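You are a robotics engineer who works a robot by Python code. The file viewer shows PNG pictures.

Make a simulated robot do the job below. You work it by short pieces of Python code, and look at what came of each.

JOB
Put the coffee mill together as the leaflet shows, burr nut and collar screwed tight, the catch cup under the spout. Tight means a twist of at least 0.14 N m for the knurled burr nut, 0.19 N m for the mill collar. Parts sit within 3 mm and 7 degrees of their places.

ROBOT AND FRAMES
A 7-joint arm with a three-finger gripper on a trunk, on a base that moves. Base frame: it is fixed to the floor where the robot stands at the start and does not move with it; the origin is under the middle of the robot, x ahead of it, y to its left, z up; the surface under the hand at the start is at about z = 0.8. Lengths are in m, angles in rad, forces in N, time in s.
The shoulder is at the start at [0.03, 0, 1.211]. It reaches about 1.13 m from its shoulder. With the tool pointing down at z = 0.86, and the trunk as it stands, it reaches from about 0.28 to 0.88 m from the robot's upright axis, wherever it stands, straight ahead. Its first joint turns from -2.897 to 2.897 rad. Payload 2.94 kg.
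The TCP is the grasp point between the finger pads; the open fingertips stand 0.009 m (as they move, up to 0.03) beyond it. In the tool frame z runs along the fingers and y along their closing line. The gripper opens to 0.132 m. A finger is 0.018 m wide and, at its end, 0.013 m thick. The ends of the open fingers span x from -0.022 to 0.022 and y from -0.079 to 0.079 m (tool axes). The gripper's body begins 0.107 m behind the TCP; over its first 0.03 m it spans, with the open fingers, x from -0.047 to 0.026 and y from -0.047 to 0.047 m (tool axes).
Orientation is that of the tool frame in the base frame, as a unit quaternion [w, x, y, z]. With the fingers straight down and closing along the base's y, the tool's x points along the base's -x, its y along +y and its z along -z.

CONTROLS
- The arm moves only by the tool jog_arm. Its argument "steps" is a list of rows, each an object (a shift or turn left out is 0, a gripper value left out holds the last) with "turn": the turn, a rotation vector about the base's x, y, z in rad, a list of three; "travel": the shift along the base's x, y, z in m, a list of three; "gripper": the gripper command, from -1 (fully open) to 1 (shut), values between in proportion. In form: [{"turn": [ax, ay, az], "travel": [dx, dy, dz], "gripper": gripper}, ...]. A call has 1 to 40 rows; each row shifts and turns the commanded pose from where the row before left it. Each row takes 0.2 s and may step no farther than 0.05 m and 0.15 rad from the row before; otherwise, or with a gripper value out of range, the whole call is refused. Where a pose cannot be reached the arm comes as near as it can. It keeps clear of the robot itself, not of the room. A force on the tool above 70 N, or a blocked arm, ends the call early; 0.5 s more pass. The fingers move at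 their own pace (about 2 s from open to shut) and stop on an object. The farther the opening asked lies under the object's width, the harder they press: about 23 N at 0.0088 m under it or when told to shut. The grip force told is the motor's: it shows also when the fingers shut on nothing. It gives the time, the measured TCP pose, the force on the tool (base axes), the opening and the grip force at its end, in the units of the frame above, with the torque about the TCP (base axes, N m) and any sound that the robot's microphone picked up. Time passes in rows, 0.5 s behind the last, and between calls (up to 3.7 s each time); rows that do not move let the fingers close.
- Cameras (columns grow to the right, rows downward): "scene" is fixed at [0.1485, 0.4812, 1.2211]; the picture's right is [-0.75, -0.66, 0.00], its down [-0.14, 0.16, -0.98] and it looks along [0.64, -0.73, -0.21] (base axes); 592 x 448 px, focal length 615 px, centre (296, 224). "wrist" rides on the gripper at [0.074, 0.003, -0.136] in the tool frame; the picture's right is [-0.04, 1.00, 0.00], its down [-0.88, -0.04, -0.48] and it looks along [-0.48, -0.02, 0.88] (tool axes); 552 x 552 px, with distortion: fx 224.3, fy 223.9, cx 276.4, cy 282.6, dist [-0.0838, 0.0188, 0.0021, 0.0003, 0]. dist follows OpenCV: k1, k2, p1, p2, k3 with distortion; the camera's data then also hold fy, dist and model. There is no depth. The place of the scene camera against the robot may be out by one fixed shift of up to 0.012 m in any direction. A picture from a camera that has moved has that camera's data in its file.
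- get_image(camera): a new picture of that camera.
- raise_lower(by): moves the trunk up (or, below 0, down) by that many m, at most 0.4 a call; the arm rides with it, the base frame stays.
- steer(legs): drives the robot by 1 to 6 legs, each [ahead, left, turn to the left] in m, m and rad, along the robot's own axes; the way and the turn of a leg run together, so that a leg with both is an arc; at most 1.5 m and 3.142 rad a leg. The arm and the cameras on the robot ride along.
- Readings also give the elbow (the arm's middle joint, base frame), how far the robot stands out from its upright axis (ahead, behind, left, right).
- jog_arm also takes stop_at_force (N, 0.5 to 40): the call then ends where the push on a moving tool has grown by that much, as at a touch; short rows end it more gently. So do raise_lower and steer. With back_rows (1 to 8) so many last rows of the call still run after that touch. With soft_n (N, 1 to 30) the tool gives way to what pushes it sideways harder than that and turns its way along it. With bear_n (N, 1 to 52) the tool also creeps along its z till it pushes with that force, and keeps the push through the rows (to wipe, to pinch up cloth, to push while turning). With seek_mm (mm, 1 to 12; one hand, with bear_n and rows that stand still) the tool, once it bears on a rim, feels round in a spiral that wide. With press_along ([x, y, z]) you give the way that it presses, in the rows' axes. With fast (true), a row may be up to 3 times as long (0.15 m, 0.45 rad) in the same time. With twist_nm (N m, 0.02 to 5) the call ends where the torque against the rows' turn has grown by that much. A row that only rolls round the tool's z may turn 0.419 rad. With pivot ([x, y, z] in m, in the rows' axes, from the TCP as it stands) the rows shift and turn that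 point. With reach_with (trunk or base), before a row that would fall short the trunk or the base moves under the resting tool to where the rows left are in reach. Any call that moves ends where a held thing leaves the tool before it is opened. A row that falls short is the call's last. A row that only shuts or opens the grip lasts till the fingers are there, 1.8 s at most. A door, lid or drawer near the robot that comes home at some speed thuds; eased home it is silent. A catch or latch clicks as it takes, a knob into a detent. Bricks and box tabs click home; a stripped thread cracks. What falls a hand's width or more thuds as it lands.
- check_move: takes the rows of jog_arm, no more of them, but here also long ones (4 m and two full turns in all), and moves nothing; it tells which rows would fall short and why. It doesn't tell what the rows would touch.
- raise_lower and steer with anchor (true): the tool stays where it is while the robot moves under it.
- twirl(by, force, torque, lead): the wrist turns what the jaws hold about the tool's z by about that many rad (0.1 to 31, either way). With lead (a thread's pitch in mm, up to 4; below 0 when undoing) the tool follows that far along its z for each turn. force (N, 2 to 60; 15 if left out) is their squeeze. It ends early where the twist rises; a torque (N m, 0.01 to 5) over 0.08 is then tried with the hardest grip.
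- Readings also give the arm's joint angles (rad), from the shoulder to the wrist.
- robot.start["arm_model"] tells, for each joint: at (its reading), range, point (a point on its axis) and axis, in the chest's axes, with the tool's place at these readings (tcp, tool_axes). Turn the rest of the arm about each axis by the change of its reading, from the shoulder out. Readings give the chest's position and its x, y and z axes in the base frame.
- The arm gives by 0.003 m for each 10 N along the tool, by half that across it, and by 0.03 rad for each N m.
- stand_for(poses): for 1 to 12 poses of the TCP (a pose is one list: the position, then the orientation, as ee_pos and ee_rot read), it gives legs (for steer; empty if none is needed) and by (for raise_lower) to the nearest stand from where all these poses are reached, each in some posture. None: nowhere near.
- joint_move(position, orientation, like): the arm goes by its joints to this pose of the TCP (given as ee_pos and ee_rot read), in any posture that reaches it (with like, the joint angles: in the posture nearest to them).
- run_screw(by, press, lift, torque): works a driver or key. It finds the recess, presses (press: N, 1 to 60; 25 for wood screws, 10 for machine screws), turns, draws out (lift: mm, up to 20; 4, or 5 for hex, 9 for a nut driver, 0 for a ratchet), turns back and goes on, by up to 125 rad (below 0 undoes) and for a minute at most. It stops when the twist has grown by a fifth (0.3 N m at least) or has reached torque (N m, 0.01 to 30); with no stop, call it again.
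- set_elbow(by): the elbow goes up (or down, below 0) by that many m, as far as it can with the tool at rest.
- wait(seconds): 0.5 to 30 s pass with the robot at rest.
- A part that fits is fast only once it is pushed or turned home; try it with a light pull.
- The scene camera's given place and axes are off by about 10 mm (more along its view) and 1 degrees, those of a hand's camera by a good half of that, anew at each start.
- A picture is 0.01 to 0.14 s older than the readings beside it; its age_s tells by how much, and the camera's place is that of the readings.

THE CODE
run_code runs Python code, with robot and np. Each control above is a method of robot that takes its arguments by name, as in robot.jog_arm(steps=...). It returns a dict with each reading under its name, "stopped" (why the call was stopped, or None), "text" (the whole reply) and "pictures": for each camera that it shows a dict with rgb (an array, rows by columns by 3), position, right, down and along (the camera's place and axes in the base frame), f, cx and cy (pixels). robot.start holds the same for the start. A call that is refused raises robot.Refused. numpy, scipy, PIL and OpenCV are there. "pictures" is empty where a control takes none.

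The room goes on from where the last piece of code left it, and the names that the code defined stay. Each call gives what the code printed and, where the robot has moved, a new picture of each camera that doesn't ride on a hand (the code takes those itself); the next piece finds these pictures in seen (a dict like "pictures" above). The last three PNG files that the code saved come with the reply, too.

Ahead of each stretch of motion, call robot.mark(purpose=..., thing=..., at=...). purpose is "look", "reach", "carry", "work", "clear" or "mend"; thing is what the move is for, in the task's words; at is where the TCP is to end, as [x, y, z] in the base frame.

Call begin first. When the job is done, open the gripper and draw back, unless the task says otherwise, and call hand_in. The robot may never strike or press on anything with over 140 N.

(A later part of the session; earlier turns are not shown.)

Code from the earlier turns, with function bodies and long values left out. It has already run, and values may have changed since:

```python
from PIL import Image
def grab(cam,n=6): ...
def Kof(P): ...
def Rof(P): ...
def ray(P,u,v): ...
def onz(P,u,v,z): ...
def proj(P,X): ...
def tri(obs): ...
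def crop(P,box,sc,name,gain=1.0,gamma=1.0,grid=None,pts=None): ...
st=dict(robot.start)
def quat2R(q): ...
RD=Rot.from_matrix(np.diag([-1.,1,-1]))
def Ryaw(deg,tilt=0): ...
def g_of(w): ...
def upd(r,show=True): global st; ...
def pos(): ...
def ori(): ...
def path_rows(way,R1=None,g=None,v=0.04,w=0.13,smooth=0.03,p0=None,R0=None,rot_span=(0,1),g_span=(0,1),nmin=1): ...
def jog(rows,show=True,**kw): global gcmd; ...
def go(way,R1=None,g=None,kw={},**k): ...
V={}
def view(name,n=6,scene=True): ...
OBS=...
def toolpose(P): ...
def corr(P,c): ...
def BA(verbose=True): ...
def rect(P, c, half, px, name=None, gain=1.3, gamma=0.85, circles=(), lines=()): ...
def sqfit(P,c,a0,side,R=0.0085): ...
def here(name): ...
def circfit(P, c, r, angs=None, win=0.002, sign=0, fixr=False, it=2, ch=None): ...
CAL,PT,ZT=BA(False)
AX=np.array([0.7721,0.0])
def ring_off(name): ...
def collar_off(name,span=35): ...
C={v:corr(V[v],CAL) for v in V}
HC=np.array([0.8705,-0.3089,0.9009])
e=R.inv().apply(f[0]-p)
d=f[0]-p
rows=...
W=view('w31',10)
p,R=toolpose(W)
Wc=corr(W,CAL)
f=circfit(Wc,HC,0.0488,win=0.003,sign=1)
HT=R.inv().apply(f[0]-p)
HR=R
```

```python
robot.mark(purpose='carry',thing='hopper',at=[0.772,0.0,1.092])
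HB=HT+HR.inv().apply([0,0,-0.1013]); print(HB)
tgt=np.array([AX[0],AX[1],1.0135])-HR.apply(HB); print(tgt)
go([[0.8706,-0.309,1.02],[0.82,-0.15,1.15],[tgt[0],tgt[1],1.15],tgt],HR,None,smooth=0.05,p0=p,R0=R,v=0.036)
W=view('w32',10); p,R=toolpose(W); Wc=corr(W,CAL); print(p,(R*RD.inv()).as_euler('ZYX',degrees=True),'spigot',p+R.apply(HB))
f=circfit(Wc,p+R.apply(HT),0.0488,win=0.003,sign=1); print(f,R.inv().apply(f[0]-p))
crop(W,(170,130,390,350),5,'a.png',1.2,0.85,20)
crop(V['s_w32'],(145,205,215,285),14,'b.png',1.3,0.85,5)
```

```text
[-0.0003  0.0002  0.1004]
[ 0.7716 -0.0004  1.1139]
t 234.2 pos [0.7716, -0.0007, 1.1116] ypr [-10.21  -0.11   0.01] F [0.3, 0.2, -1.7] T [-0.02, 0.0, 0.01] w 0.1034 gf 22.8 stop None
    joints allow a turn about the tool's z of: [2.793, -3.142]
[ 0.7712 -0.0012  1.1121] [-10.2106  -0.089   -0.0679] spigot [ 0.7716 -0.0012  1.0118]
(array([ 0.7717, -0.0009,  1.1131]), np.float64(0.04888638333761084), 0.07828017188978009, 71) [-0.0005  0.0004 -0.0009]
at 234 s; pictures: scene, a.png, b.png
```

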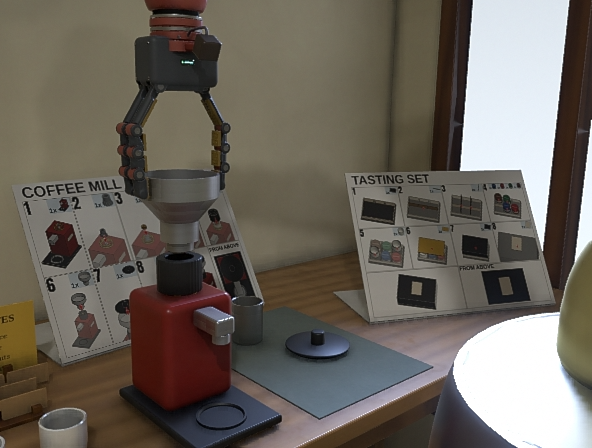

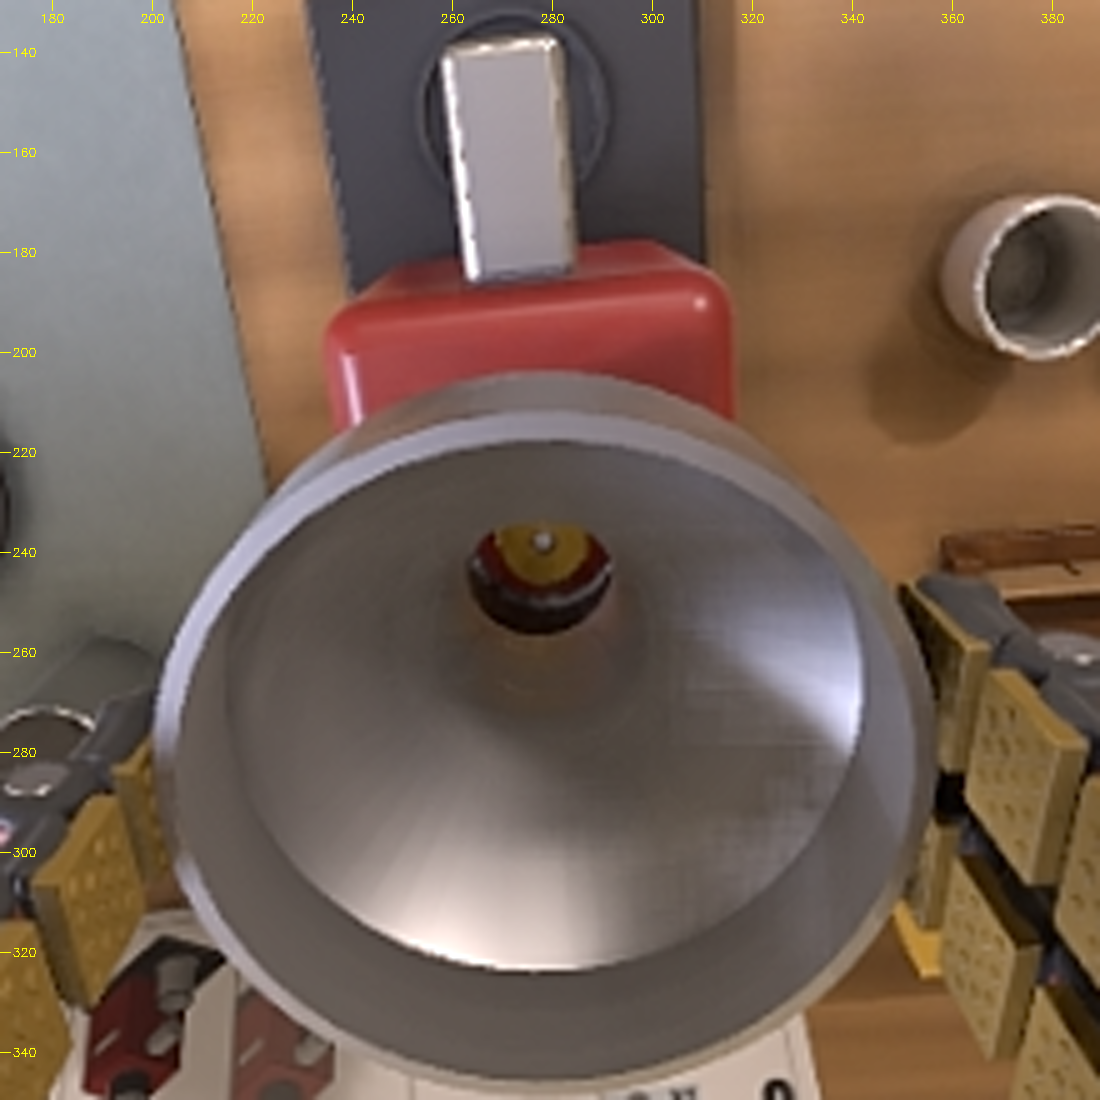

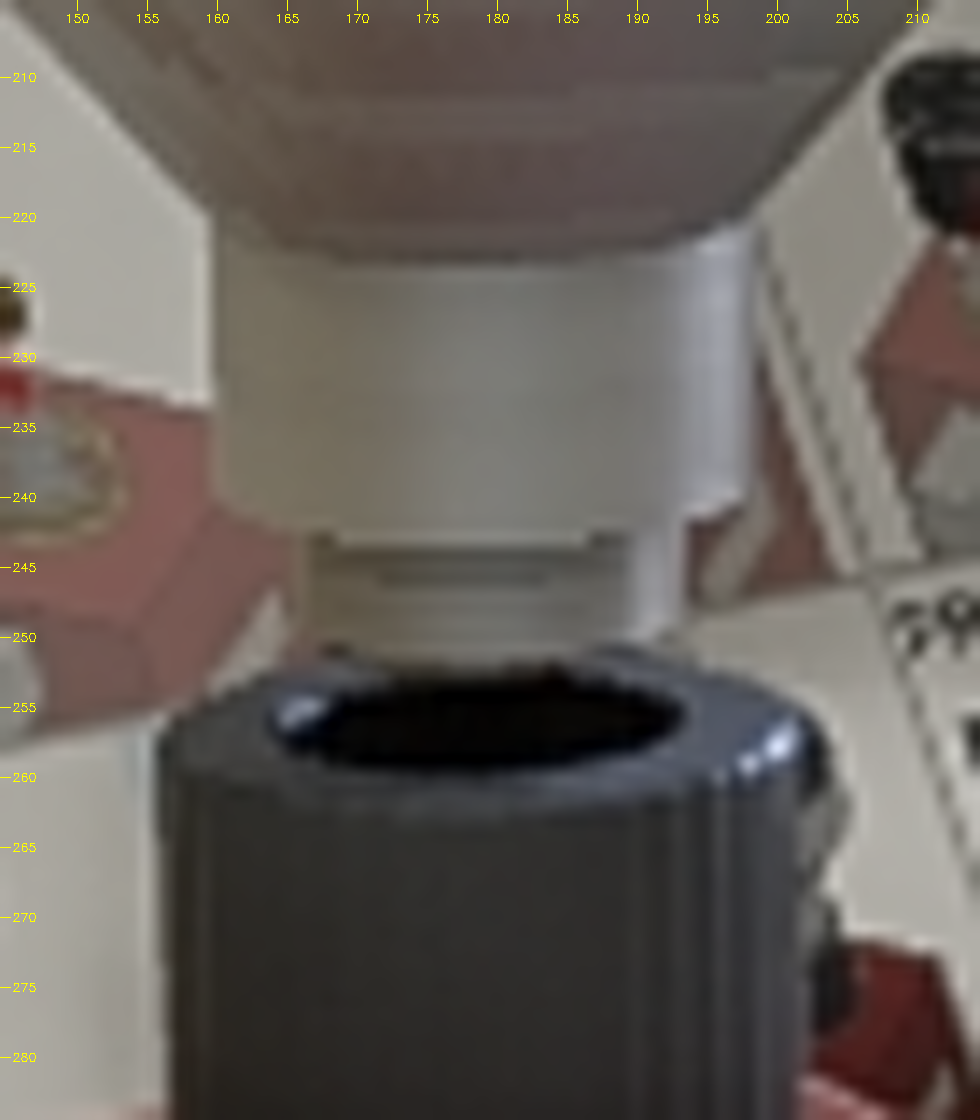

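```python
s=circfit(Wc,onz(Wc,278,237.6,0.9915),0.002,win=0.0015,sign=-1); print('stud',s,'spigot',p+R.apply(HB))
def edges(P,v,u0,u1,rows=3):
    from scipy.ndimage import gaussian_filter1d
    a=P['f32'][v-rows:v+rows+1].mean(0); x=np.arange(u0,u1,0.05)
    b=np.stack([np.interp(x,np.arange(a.shape[0]),a[:,k]) for k in range(3)],1)
    g=np.linalg.norm(gaussian_filter1d(b,14,axis=0,order=1,mode='nearest'),axis=1); return x[np.argmax(g)]
def lateral(P,v,l,r,dist_pt):
    Pc=corr(P,CAL); a=edges(P,v,l-3,l+3); b=edges(P,v,r-3,r+3)
    d=ray(Pc,a,v)/np.linalg.norm(ray(Pc,a,v)[:2])+ray(Pc,b,v)/np.linalg.norm(ray(Pc,b,v)[:2]); d=d[:2]/np.linalg.norm(d[:2])
    q=np.array(dist_pt)[:2]-Pc['position'][:2]
    return a,b,float(d[0]*q[1]-d[1]*q[0]) # + : thing is to the right of the point
S=V['s_w32']
print('hopper neck',lateral(S,227,159.6,198.3,AX),lateral(S,236,160,198.5,AX),'spigot',lateral(S,246,165.5,193.5,AX))
print('collar',lateral(S,266,155.8,201.7,AX),lateral(S,286,156.6,202.5,AX))
# tilt of the hopper in the hand: throat edge then and now
for k in ('w31','w32'):
    P=corr(V[k],CAL);pp,RR=toolpose(V[k]); f=circfit(P,pp+RR.apply(HB),0.0155,angs=np.arange(-70,50,4),win=0.003,sign=1); print(k,f,RR.inv().apply(f[0]-pp))
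crop(W,(255,225,300,265),20,'a.png',1.4,0.7,5);
```

```text
stud (array([ 0.7727, -0.0003,  0.9915]), np.float64(0.0016702302201159831), 0.10387171205745671, 72) spigot [ 0.7716 -0.0012  1.0118]
hopper neck (np.float64(159.55000000000067), np.float64(197.30000000000047), 0.00023736876523067219) (np.float64(160.70000000000084), np.float64(198.1000000000006), 0.0012880349146787706) spigot (np.float64(166.55000000000092), np.float64(193.25000000000063), 0.0016503813874733653)
collar (np.float64(155.8000000000007), np.float64(203.6500000000011), 0.0011545475634113234) (np.float64(156.50000000000065), np.float64(201.55000000000047), -0.00021347985239322798)
w31 (array([ 0.8717, -0.3089,  0.7996]), np.float64(0.01565809352047992), 0.08828352370492176, 30) [-0.0008  0.0003  0.1004]
w32 (array([ 0.7722, -0.0014,  1.0118]), np.float64(0.015406582765774585), 0.09339257620929509, 30) [-0.0009  0.0002  0.1004]
at 234 s; pictures: a.png
```

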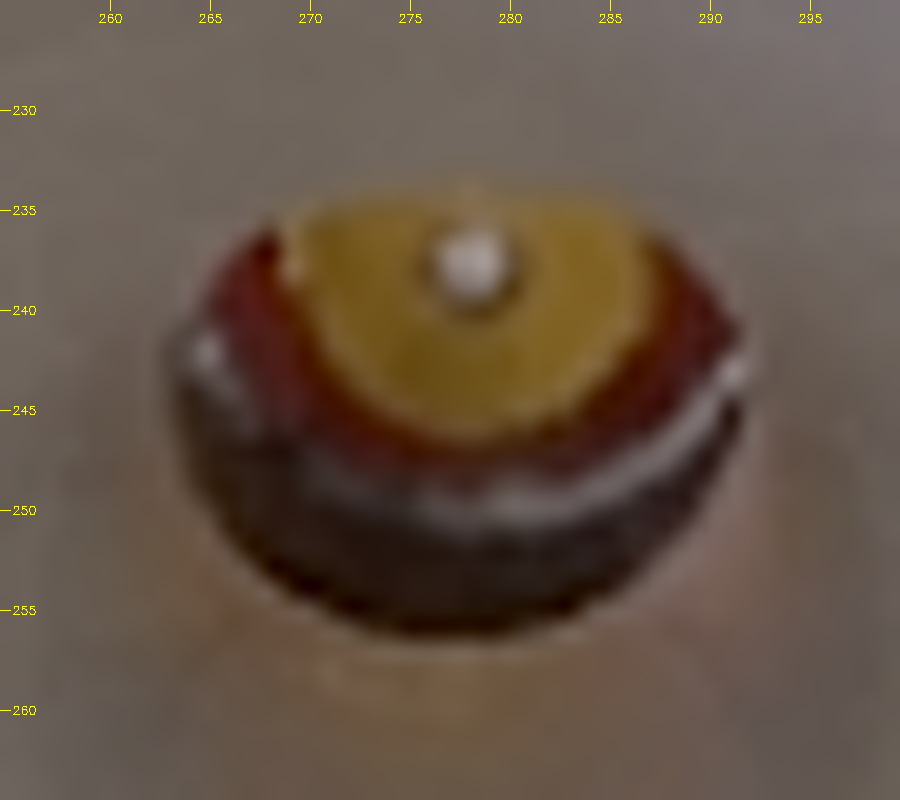

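```python
jog([{'travel':[0.0009,0.0012,-0.001]},{'travel':[0,0,-0.001]}]+[{'travel':[0,0,-0.002]}]*12,stop_at_force=5)
W=view('w33',10); p,R=toolpose(W); Wc=corr(W,CAL); print(p,(R*RD.inv()).as_euler('ZYX',degrees=True),'spigot',p+R.apply(HB))
crop(W,(255,225,300,265),20,'a.png',1.4,0.7,5)
crop(V['s_w33'],(145,205,215,285),14,'b.png',1.3,0.85,5)
```

```text
t 237.5 pos [0.7729, -0.0003, 1.0892] ypr [-10.21  -0.11   0.01] F [-0.9, 0.0, -1.2] T [0.01, 0.01, -0.01] w 0.1034 gf 23.5 stop stopped in row 14: the force on the tool changed by as much as was asked; the commanded pose now lies on the row's line, as far along as the tool got
    joints allow a turn about the tool's z of: [2.793, -3.142] | stopped in row 14: the force on the tool changed by as much as was asked; the commanded pose now lies on the row's line, as far along as the tool got
[ 0.7728 -0.0002  1.089 ] [-10.1587  -0.1357   0.017 ] spigot [ 0.7734 -0.      0.9886]
at 238 s; pictures: scene, a.png, b.png
```

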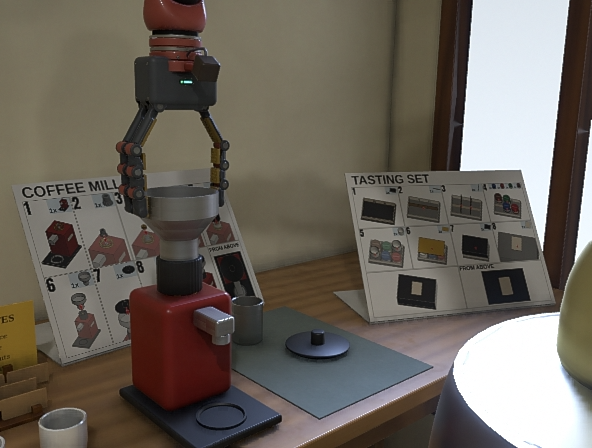

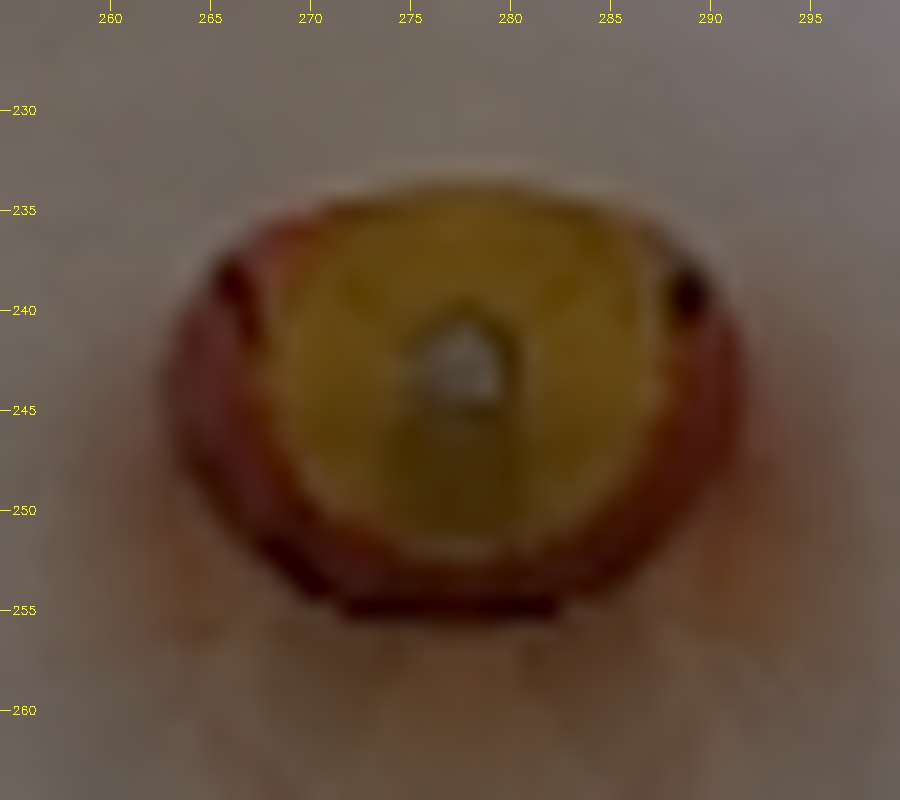

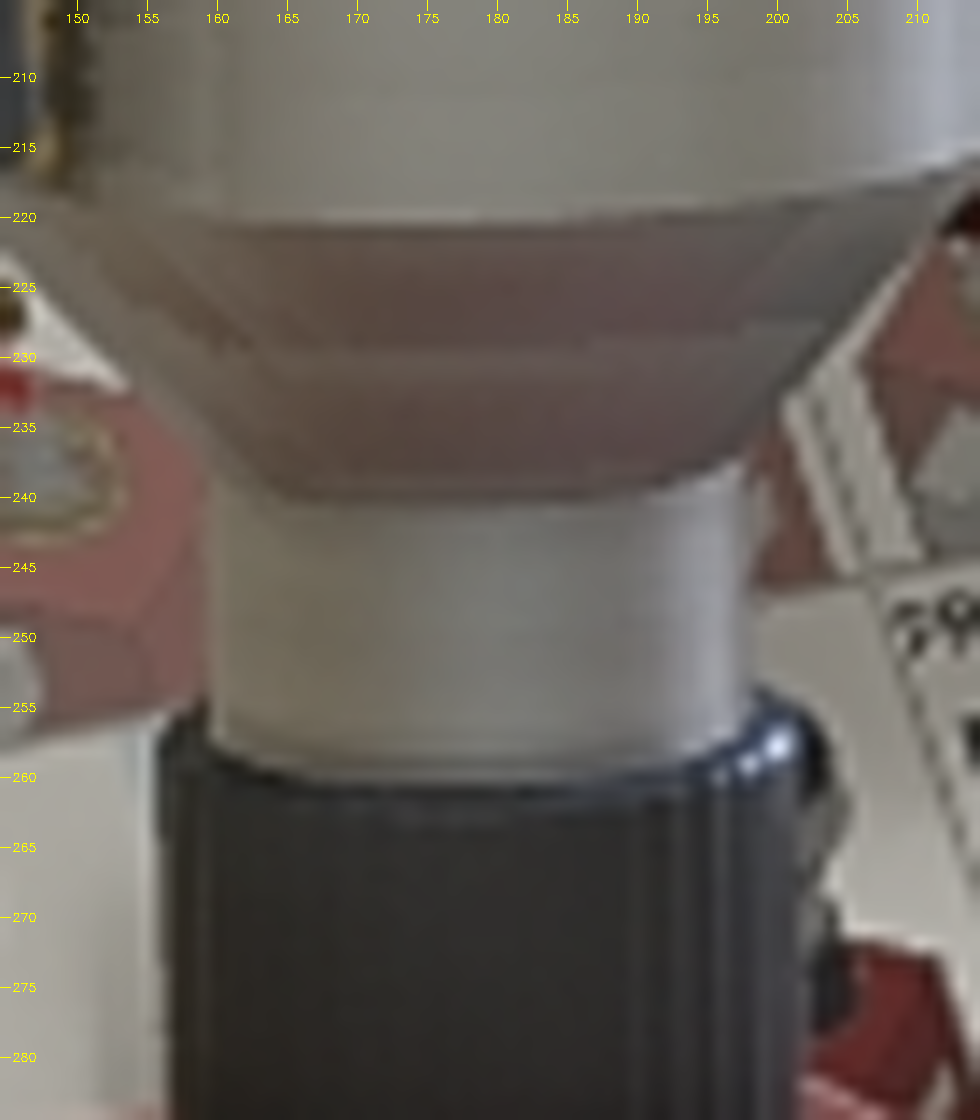

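```python
robot.mark(purpose='work',thing='hopper',at=[0.772,0.0,1.089])
jog([{}]*6,bear_n=15)
z0=pos()[2]; fz=st['ft_force'][2]+1.2
up=max(fz,0)*0.0003+0.002
jog([{'travel':[0,0,up/3]}]*3+[{}]*2)
print('rise',pos()[2]-z0,up)
S=grab('scene',8); crop(S,(145,225,215,285),14,'b.png',1.3,0.85,5);
```

```text
t 238.9 pos [0.7732, -0.0004, 1.0844] ypr [-10.1   -0.12  -0.1 ] F [-6.3, -0.7, 11.3] T [-0.05, 0.07, 0.01] w 0.1034 gf 22.7 stop None
    mean force: [-3.87, -0.49, 10.46] | joints allow a turn about the tool's z of: [2.793, -3.142]
t 240.7 pos [0.7723, 0.0002, 1.0857] ypr [-10.21  -0.23   0.02] F [0.0, 0.2, -0.5] T [0.0, -0.03, 0.02] w 0.1034 gf 22.9 stop None
    mean force: [-0.04, -0.03, -1.02] | joints allow a turn about the tool's z of: [2.793, -3.142]
rise 0.0013000000000000789 0.00575
at 241 s; pictures: scene, b.png
```

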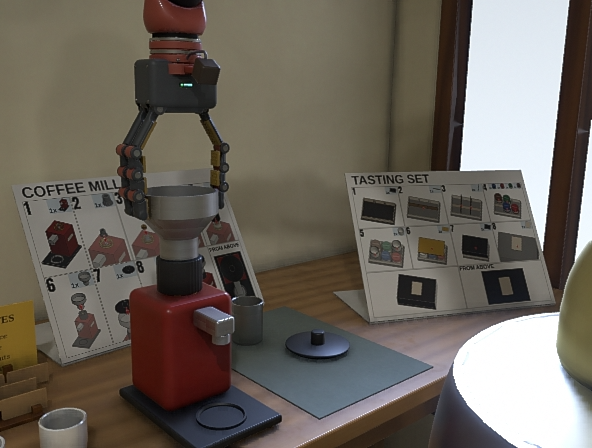

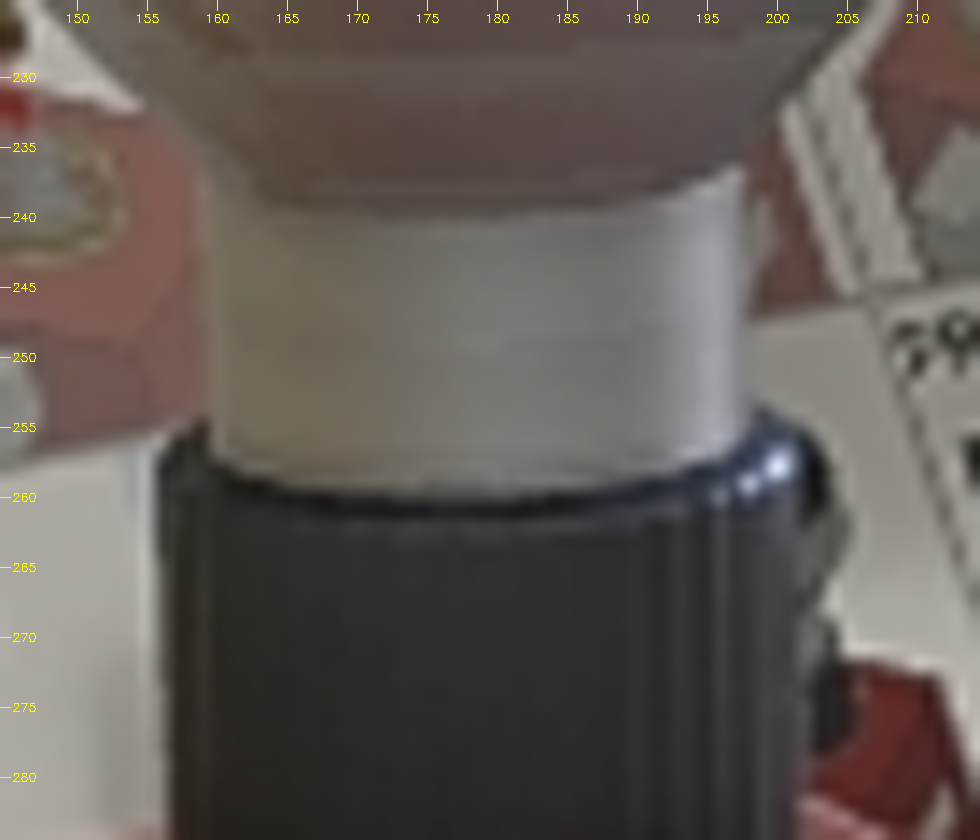

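```python
robot.mark(purpose='carry',thing='hopper',at=[0.772,0.0,1.084])
jog([{'travel':[0,0,-0.001]}]*5,stop_at_force=4)
W=view('w34',10); p,R=toolpose(W); Wc=corr(W,CAL); print(p)
for z in (1.087,1.089,1.091,1.093): print(z,circfit(Wc,[AX[0],AX[1],z],0.0488,win=0.003,sign=1))
crop(V['s_w34'],(145,225,215,285),14,'b.png',1.3,0.85,5)
C={v:corr(V[v],CAL) for v in V}
OBS['knob']['w8']=(149.2,305.3)
ims=[]
for v in ('w21','w29','w8','w5'):
    k=circfit(C[v],PT['knob'],0.0098,win=0.003,sign=0); print(v,'knob',k)
    for z in (0.806,0.809,0.812): print('   rim',circfit(C[v],[k[0][0],k[0][1],z],0.052,win=0.004,sign=1))
    ims.append(rect(C[v],PT['knob'],0.016,0.0001,circles=[0.01],gain=1.6)[0][:319,:319])
Image.fromarray(np.hstack(ims)).save('a.png')
crop(V['s_w34'],(278,320,358,368),16,'c.png',1.5,0.7,5);
```

```text
t 241.7 pos [0.7722, -0.0006, 1.0843] ypr [-10.21  -0.11   0.01] F [0.1, -0.5, -1.6] T [-0.01, 0.03, 0.01] w 0.1034 gf 23.6 stop stopped in row 3: the force on the tool changed by as much as was asked; the commanded pose now lies on the row's line, as far along as the tool got
    joints allow a turn about the tool's z of: [2.793, -3.142] | stopped in row 3: the force on the tool changed by as much as was asked; the commanded pose now lies on the row's line, as far along as the tool got
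[0.7724 0.     1.0854]
1.087 (array([ 0.7747, -0.0006,  1.087 ]), np.float64(0.0494253374208544), 0.24900783537933435, 60)
1.089 (array([0.7742, 0.0001, 1.089 ]), np.float64(0.049313308142986144), 0.10721717330823566, 71)
1.091 (array([0.7729, 0.0003, 1.091 ]), np.float64(0.04852866854175586), 0.13649339447388087, 71)
1.093 (array([0.7717, 0.0006, 1.093 ]), np.float64(0.04774366641694644), 0.09868071744268292, 71)
w21 knob (array([ 0.7472, -0.2648,  0.8294]), np.float64(0.01073218328805351), 0.21212809215489425, 72)
   rim (array([ 0.7489, -0.2657,  0.806 ]), np.float64(0.0552503264783472), 0.366544661870325, 72)
   rim (array([ 0.7478, -0.2643,  0.809 ]), np.float64(0.05454762314158769), 0.43178249327055696, 72)
   rim (array([ 0.7466, -0.2631,  0.812 ]), np.float64(0.05375133877201262), 0.4271010124989587, 72)
w29 knob (array([ 0.7473, -0.2656,  0.8294]), np.float64(0.010049423757739193), 0.11932878790837353, 72)
   rim (array([ 0.7466, -0.2647,  0.806 ]), np.float64(0.05381616368910504), 0.3199894389113638, 72)
   rim (array([ 0.7477, -0.2657,  0.809 ]), np.float64(0.053737584414983317), 0.21098881222679822, 72)
   rim (array([ 0.7483, -0.266 ,  0.812 ]), np.float64(0.05310054607361676), 0.19401014475534595, 72)
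w8 knob (array([ 0.7478, -0.2653,  0.8294]), np.float64(0.011579224238784769), 0.24417281740640906, 72)
   rim (array([ 0.7493, -0.2652,  0.806 ]), np.float64(0.05530508632033848), 0.34301368008172517, 71)
   rim (array([ 0.7488, -0.2652,  0.809 ]), np.float64(0.05251336324441646), 0.3932591933866654, 60)
   rim (array([ 0.7442, -0.2655,  0.812 ]), np.float64(0.05342216236623381), 0.19641269968801822, 67)
w5 knob (array([ 0.7471, -0.2647,  0.8294]), np.float64(0.010597046920032582), 0.2904990274542234, 72)
   rim (array([ 0.7492, -0.2658,  0.806 ]), np.float64(0.055609311130245136), 0.5701042076265033, 72)
   rim (array([ 0.749 , -0.2639,  0.809 ]), np.float64(0.05525212356937642), 0.5536810405821271, 72)
   rim (array([ 0.7487, -0.262 ,  0.812 ]), np.float64(0.0548436961299405), 0.537669889548468, 71)
at 242 s; pictures: scene, b.png, a.png, c.png
```

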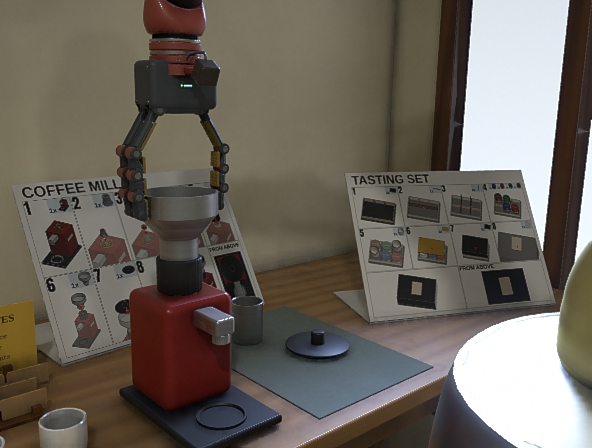

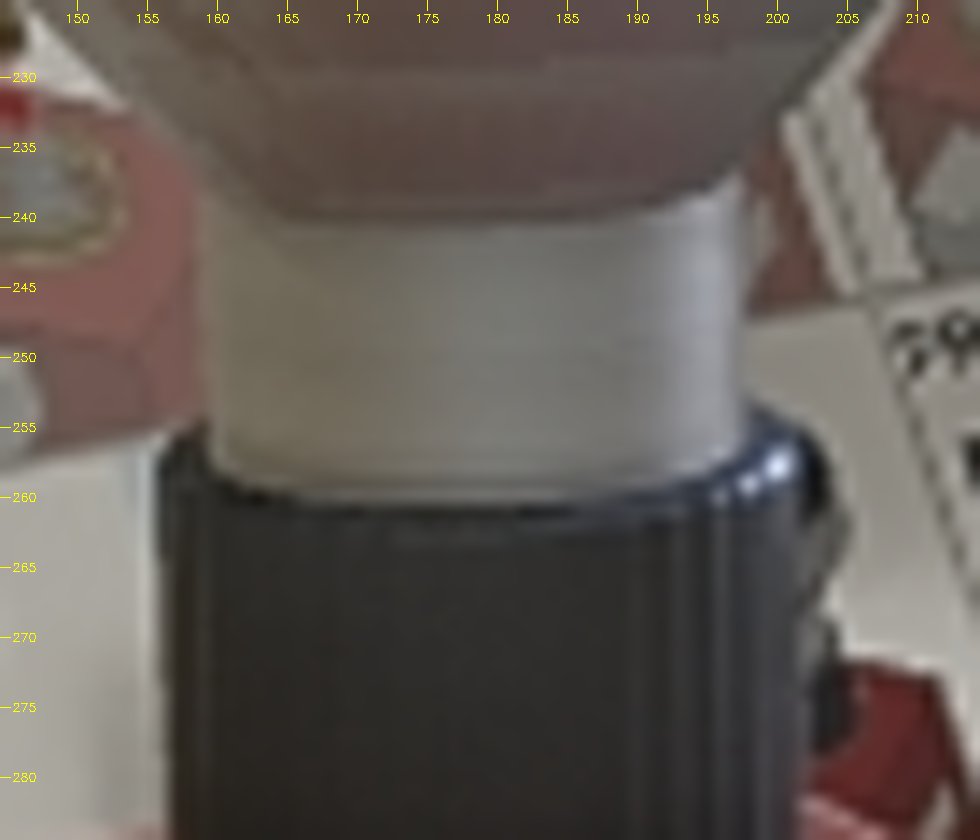

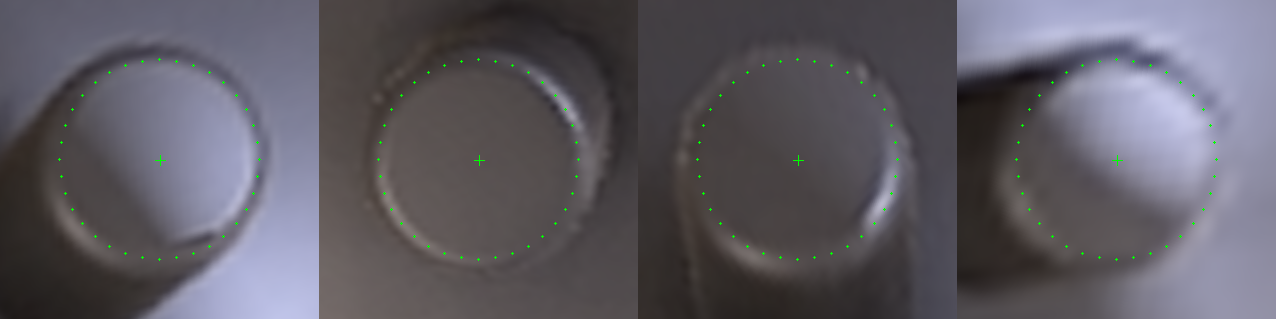

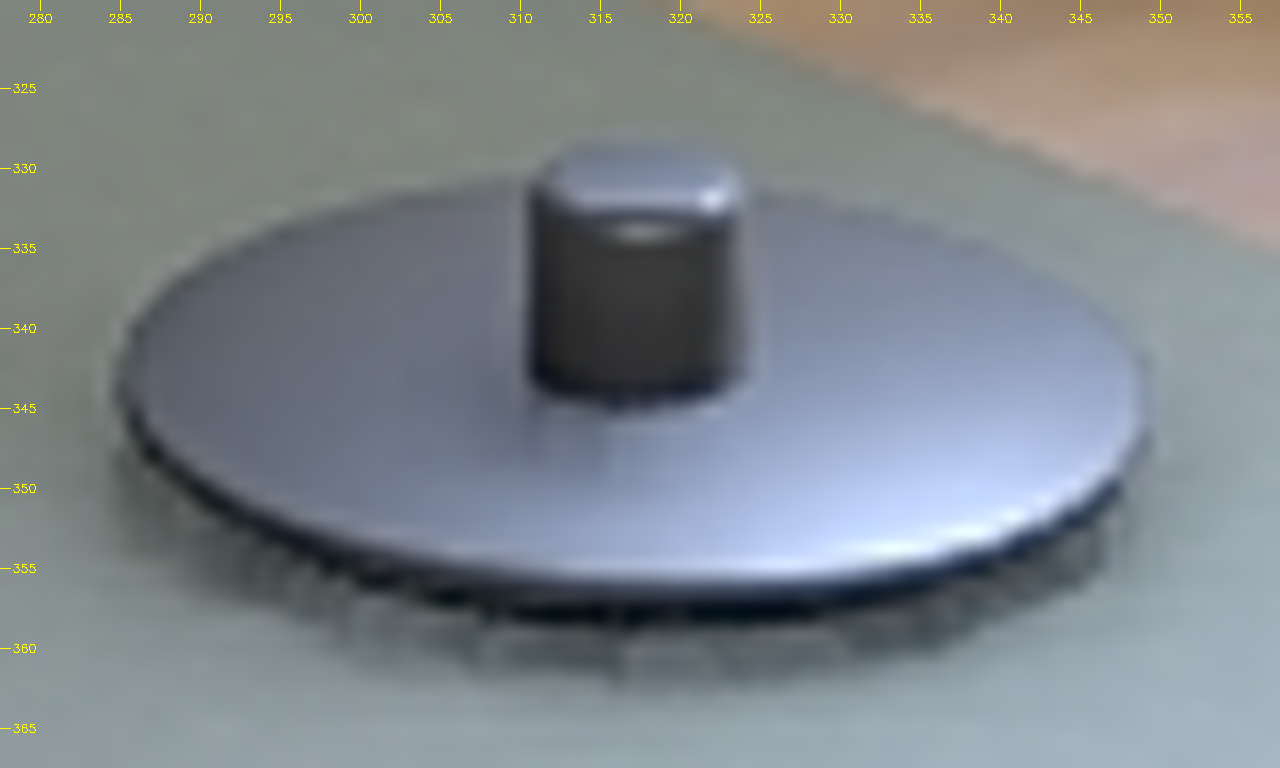

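```python
robot.mark(purpose='clear',thing='hopper',at=[0.772,0.0,1.15])
jog([{'gripper':g_of(0.126)}],show=False)
robot.mark(purpose='reach',thing='hopper lid',at=[0.7475,-0.2655,0.845])
go([[0.7724,0.0,1.155],[0.755,-0.18,1.14],[0.7475,-0.2655,1.0],[0.7475,-0.2655,0.872]],Ryaw(-10),g_of(0.044),smooth=0.035,g_span=(0.3,1),p0=p,R0=R)
W=view('w35',10); p,R=toolpose(W); print(p,(R*RD.inv()).as_euler('ZYX',degrees=True))
Wc=corr(W,CAL)
k=circfit(Wc,PT['knob'],0.0105,win=0.003,sign=0); print(k)
print(circfit(Wc,[k[0][0],k[0][1],0.8075],0.0535,angs=np.r_[np.arange(170-60,170+60,4),np.arange(-10-20,-10+20,4)],win=0.004,sign=1))
crop(W,(190,170,370,340),6,'a.png',1.4,0.8,10,pts=proj(Wc,k[0]))
crop(V['s_w35'],(120,170,240,305),8,'b.png',1.3,0.85,10)
```

```text
t 247.0 pos [0.7468, -0.2656, 0.8704] ypr [-10.1   -0.11   0.01] F [-0.1, 0.0, -0.8] T [-0.02, -0.02, 0.0] w 0.0439 gf 0.1 stop None
    joints allow a turn about the tool's z of: [3.142, -2.618]
[ 0.7465 -0.265   0.8701] [-10.0253  -0.1246  -0.0165]
(array([ 0.7471, -0.2649,  0.8294]), np.float64(0.010253364027338405), 0.47970406722085546, 72)
(array([ 0.7486, -0.2649,  0.8075]), np.float64(0.05449939136316978), 0.2817563136056016, 40)
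at 247 s; pictures: scene, a.png, b.png
```

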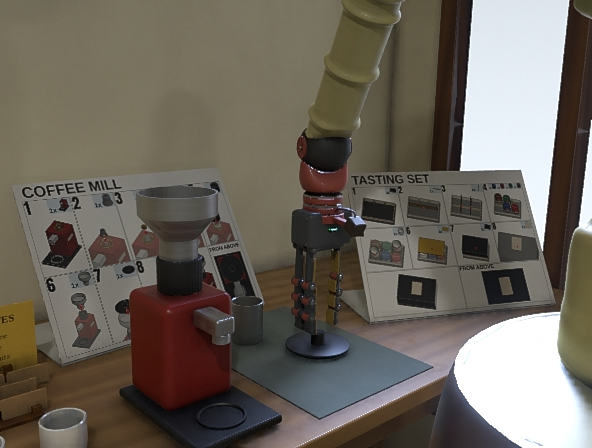

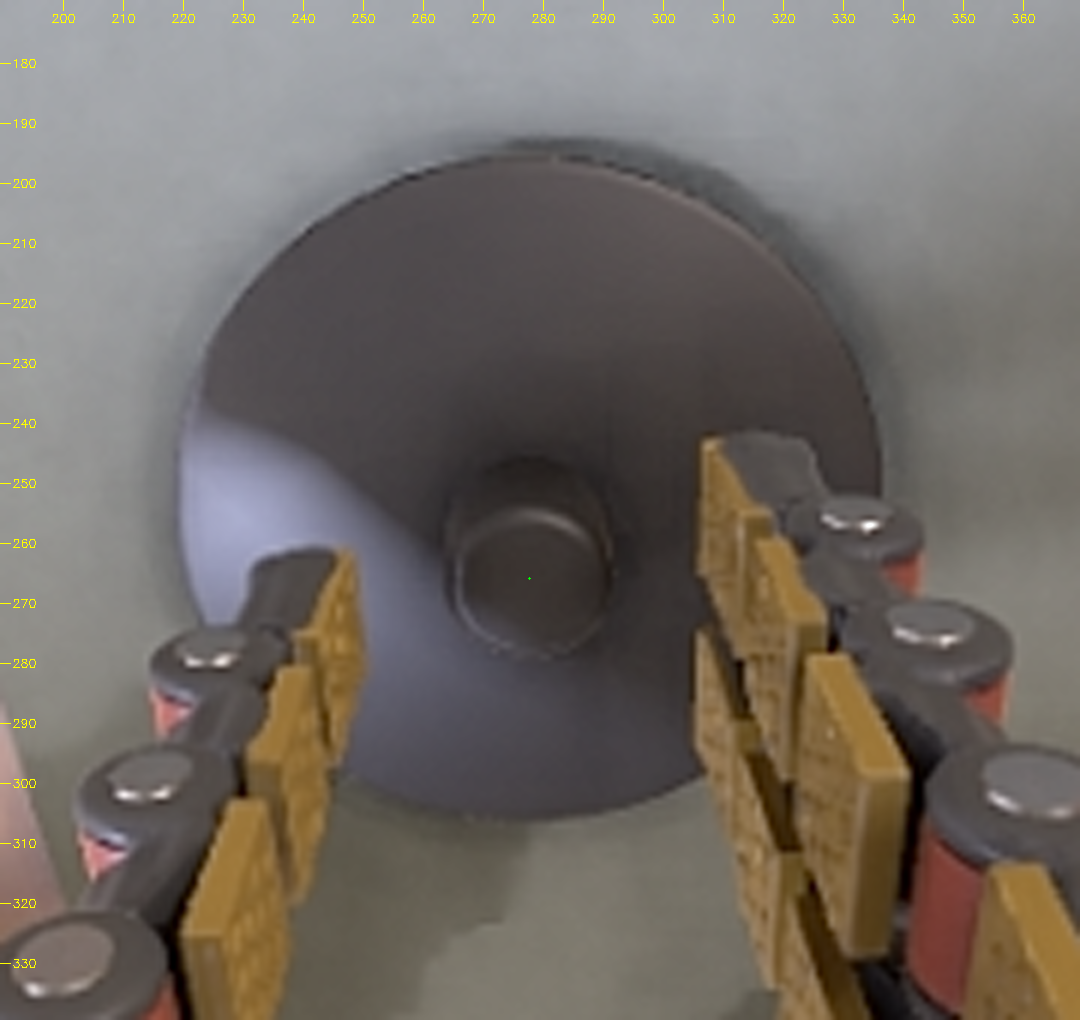

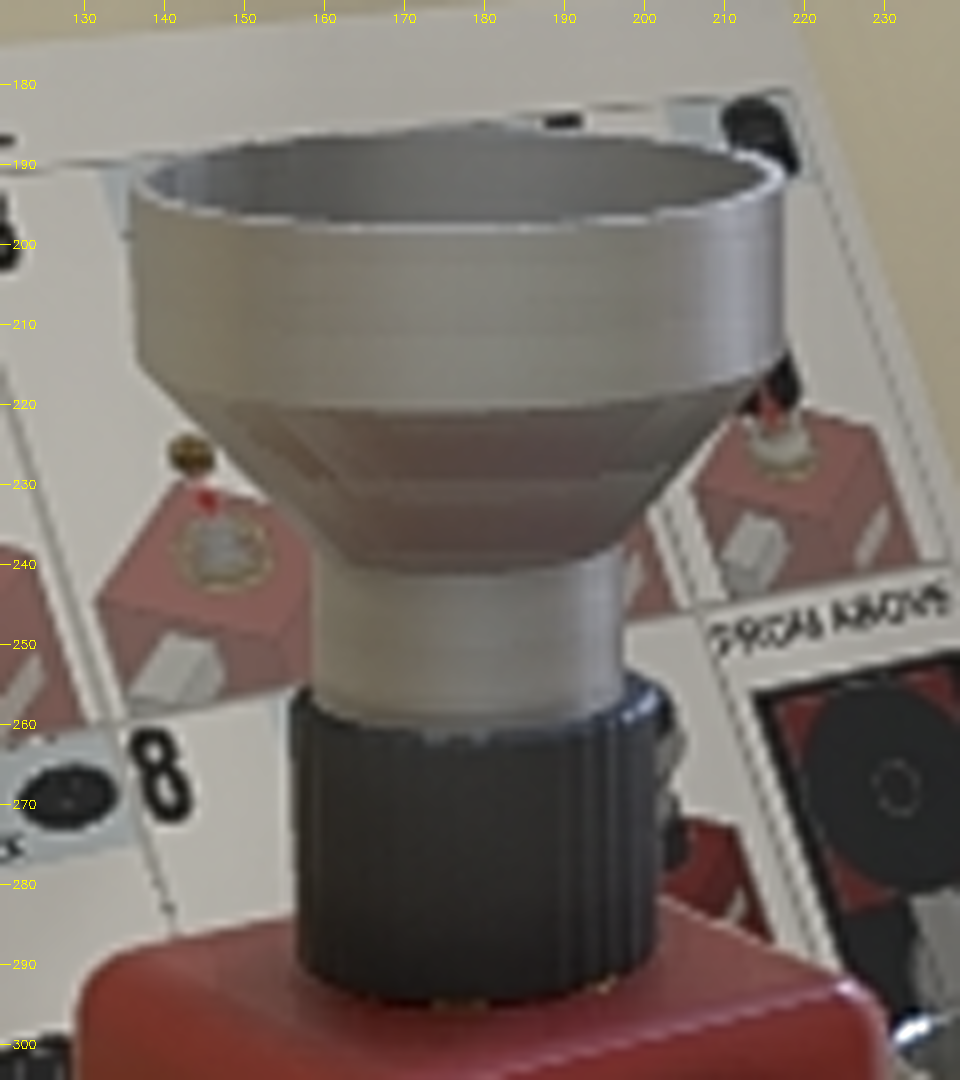

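```python
jog(path_rows([[0.7474,-0.2650,0.8455]],None,None,v=0.01,p0=p)+[{'gripper':g_of(0.008)}])
W=view('w36',10,scene=False); p,R=toolpose(W); Wc=corr(W,CAL)
LR=R
k=circfit(Wc,[p[0],p[1],0.8294],0.0102,win=0.003,sign=0); print(p,k,R.inv().apply(k[0]-p))
LANG=np.r_[np.arange(170-75,170+60,4),np.arange(-10-8,-10+8,2)]
f=circfit(Wc,[p[0],p[1],0.8085],0.0542,angs=LANG,win=0.004,sign=1); LT=R.inv().apply(f[0]-p); print(f,LT)
assert 0.017<st['gripper_width']<0.026
robot.mark(purpose='carry',thing='hopper lid',at=[0.7725,0.0,1.131])
go([[0.7474,-0.265,1.05],[0.755,-0.17,1.18],[0.7724,0.0,1.18],[0.7724,0.0,1.149]],LR,None,smooth=0.05,p0=p,R0=R,v=0.038)
W=view('w37',10); p,R=toolpose(W); Wc=corr(W,CAL); print(p,(R*RD.inv()).as_euler('ZYX',degrees=True))
crop(W,(190,140,370,340),5,'a.png',1.4,0.8,10)
crop(V['s_w37'],(120,140,240,230),10,'b.png',1.3,0.85,10)
```

```text
t 249.2 pos [0.7485, -0.2669, 0.8466] ypr [-9.98  0.02  0.23] F [-0.5, -0.4, 0.2] T [0.02, -0.01, -0.02] w 0.0228 gf 23.4 stop None
    joints allow a turn about the tool's z of: [3.142, -2.618]
[ 0.748  -0.2667  0.8471] (array([ 0.7478, -0.2661,  0.8294]), np.float64(0.011717592019583764), 0.43779187274061293, 71) [0.0003 0.0005 0.0177]
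(array([ 0.7481, -0.266 ,  0.8085]), np.float64(0.05436761366219925), 0.16129542934586283, 41) [0.     0.0007 0.0386]
t 253.7 pos [0.773, 0.0003, 1.1499] ypr [-9.98  0.01  0.11] F [0.3, -1.0, -1.3] T [0.01, 0.02, -0.01] w 0.0228 gf 22.9 stop None
    joints allow a turn about the tool's z of: [2.793, -3.142]
[0.7732 0.0007 1.1495] [-9.9883  0.0661  0.0361]
at 254 s; pictures: scene, a.png, b.png
```

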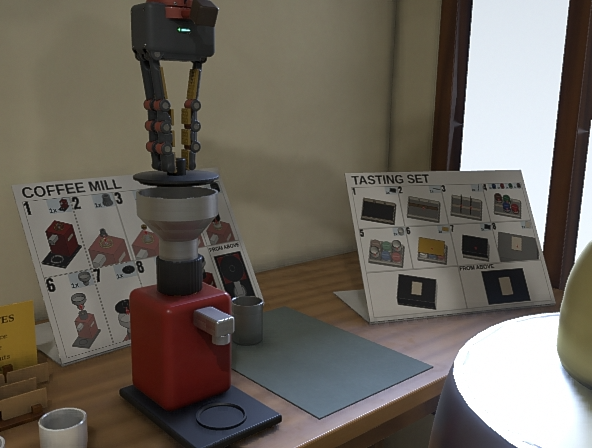

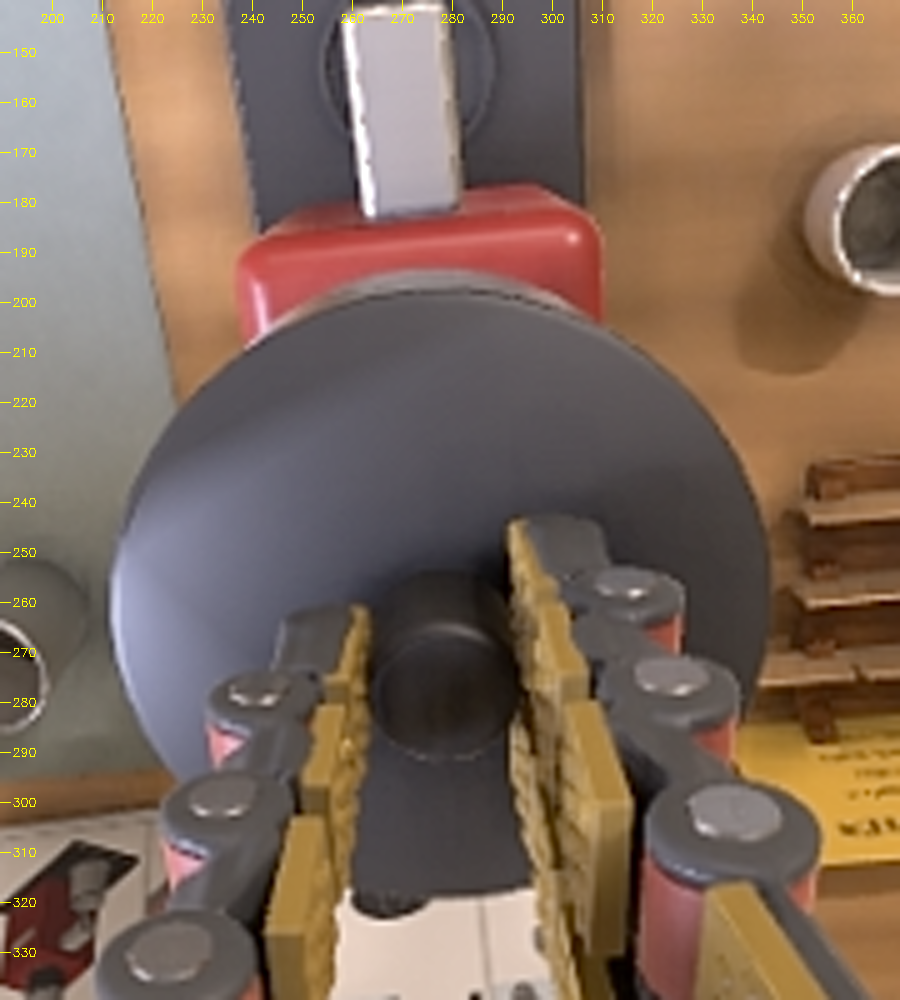

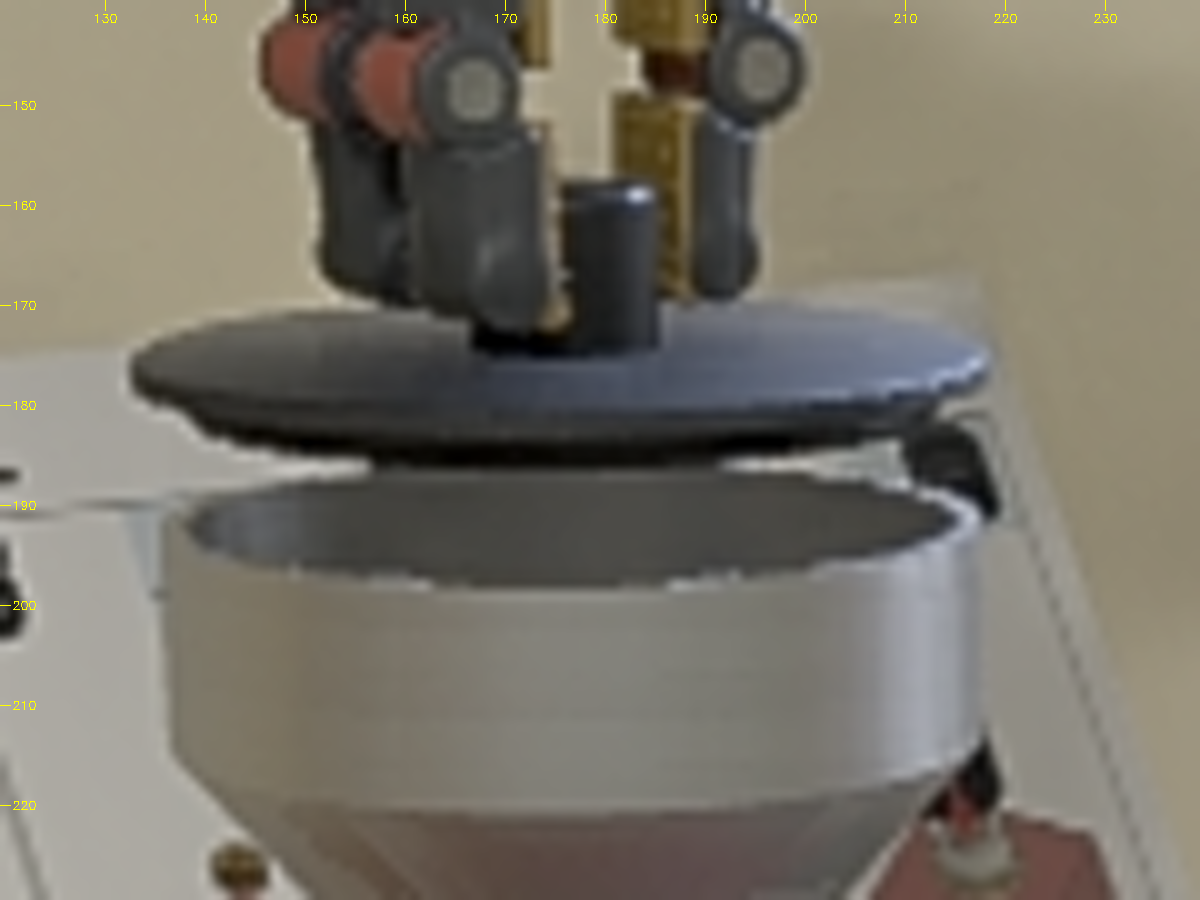

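```python
jog([{'travel':[-0.0003,-0.0007,-0.002]}]+[{'travel':[0,0,-0.003]}]*3+[{'travel':[0,0,-0.0015]}]*8,stop_at_force=4)
W=view('w38',10); p,R=toolpose(W); Wc=corr(W,CAL); print(p,(R*RD.inv()).as_euler('ZYX',degrees=True))
crop(W,(190,140,370,340),5,'a.png',1.4,0.8,10)
crop(V['s_w38'],(120,150,240,230),10,'b.png',1.3,0.85,10)
```

```text
t 256.7 pos [0.7733, -0.0015, 1.1304] ypr [-9.98  0.01  0.11] F [-0.9, 0.2, -0.7] T [0.0, -0.02, -0.06] w 0.0228 gf 22.5 stop stopped in row 12: the force on the tool changed by as much as was asked; the commanded pose now lies on the row's line, as far along as the tool got
    joints allow a turn about the tool's z of: [2.793, -3.142] | stopped in row 12: the force on the tool changed by as much as was asked; the commanded pose now lies on the row's line, as far along as the tool got
[ 0.7727 -0.0013  1.1312] [-9.9833  0.0718  0.0577]
at 257 s; pictures: scene, a.png, b.png
```

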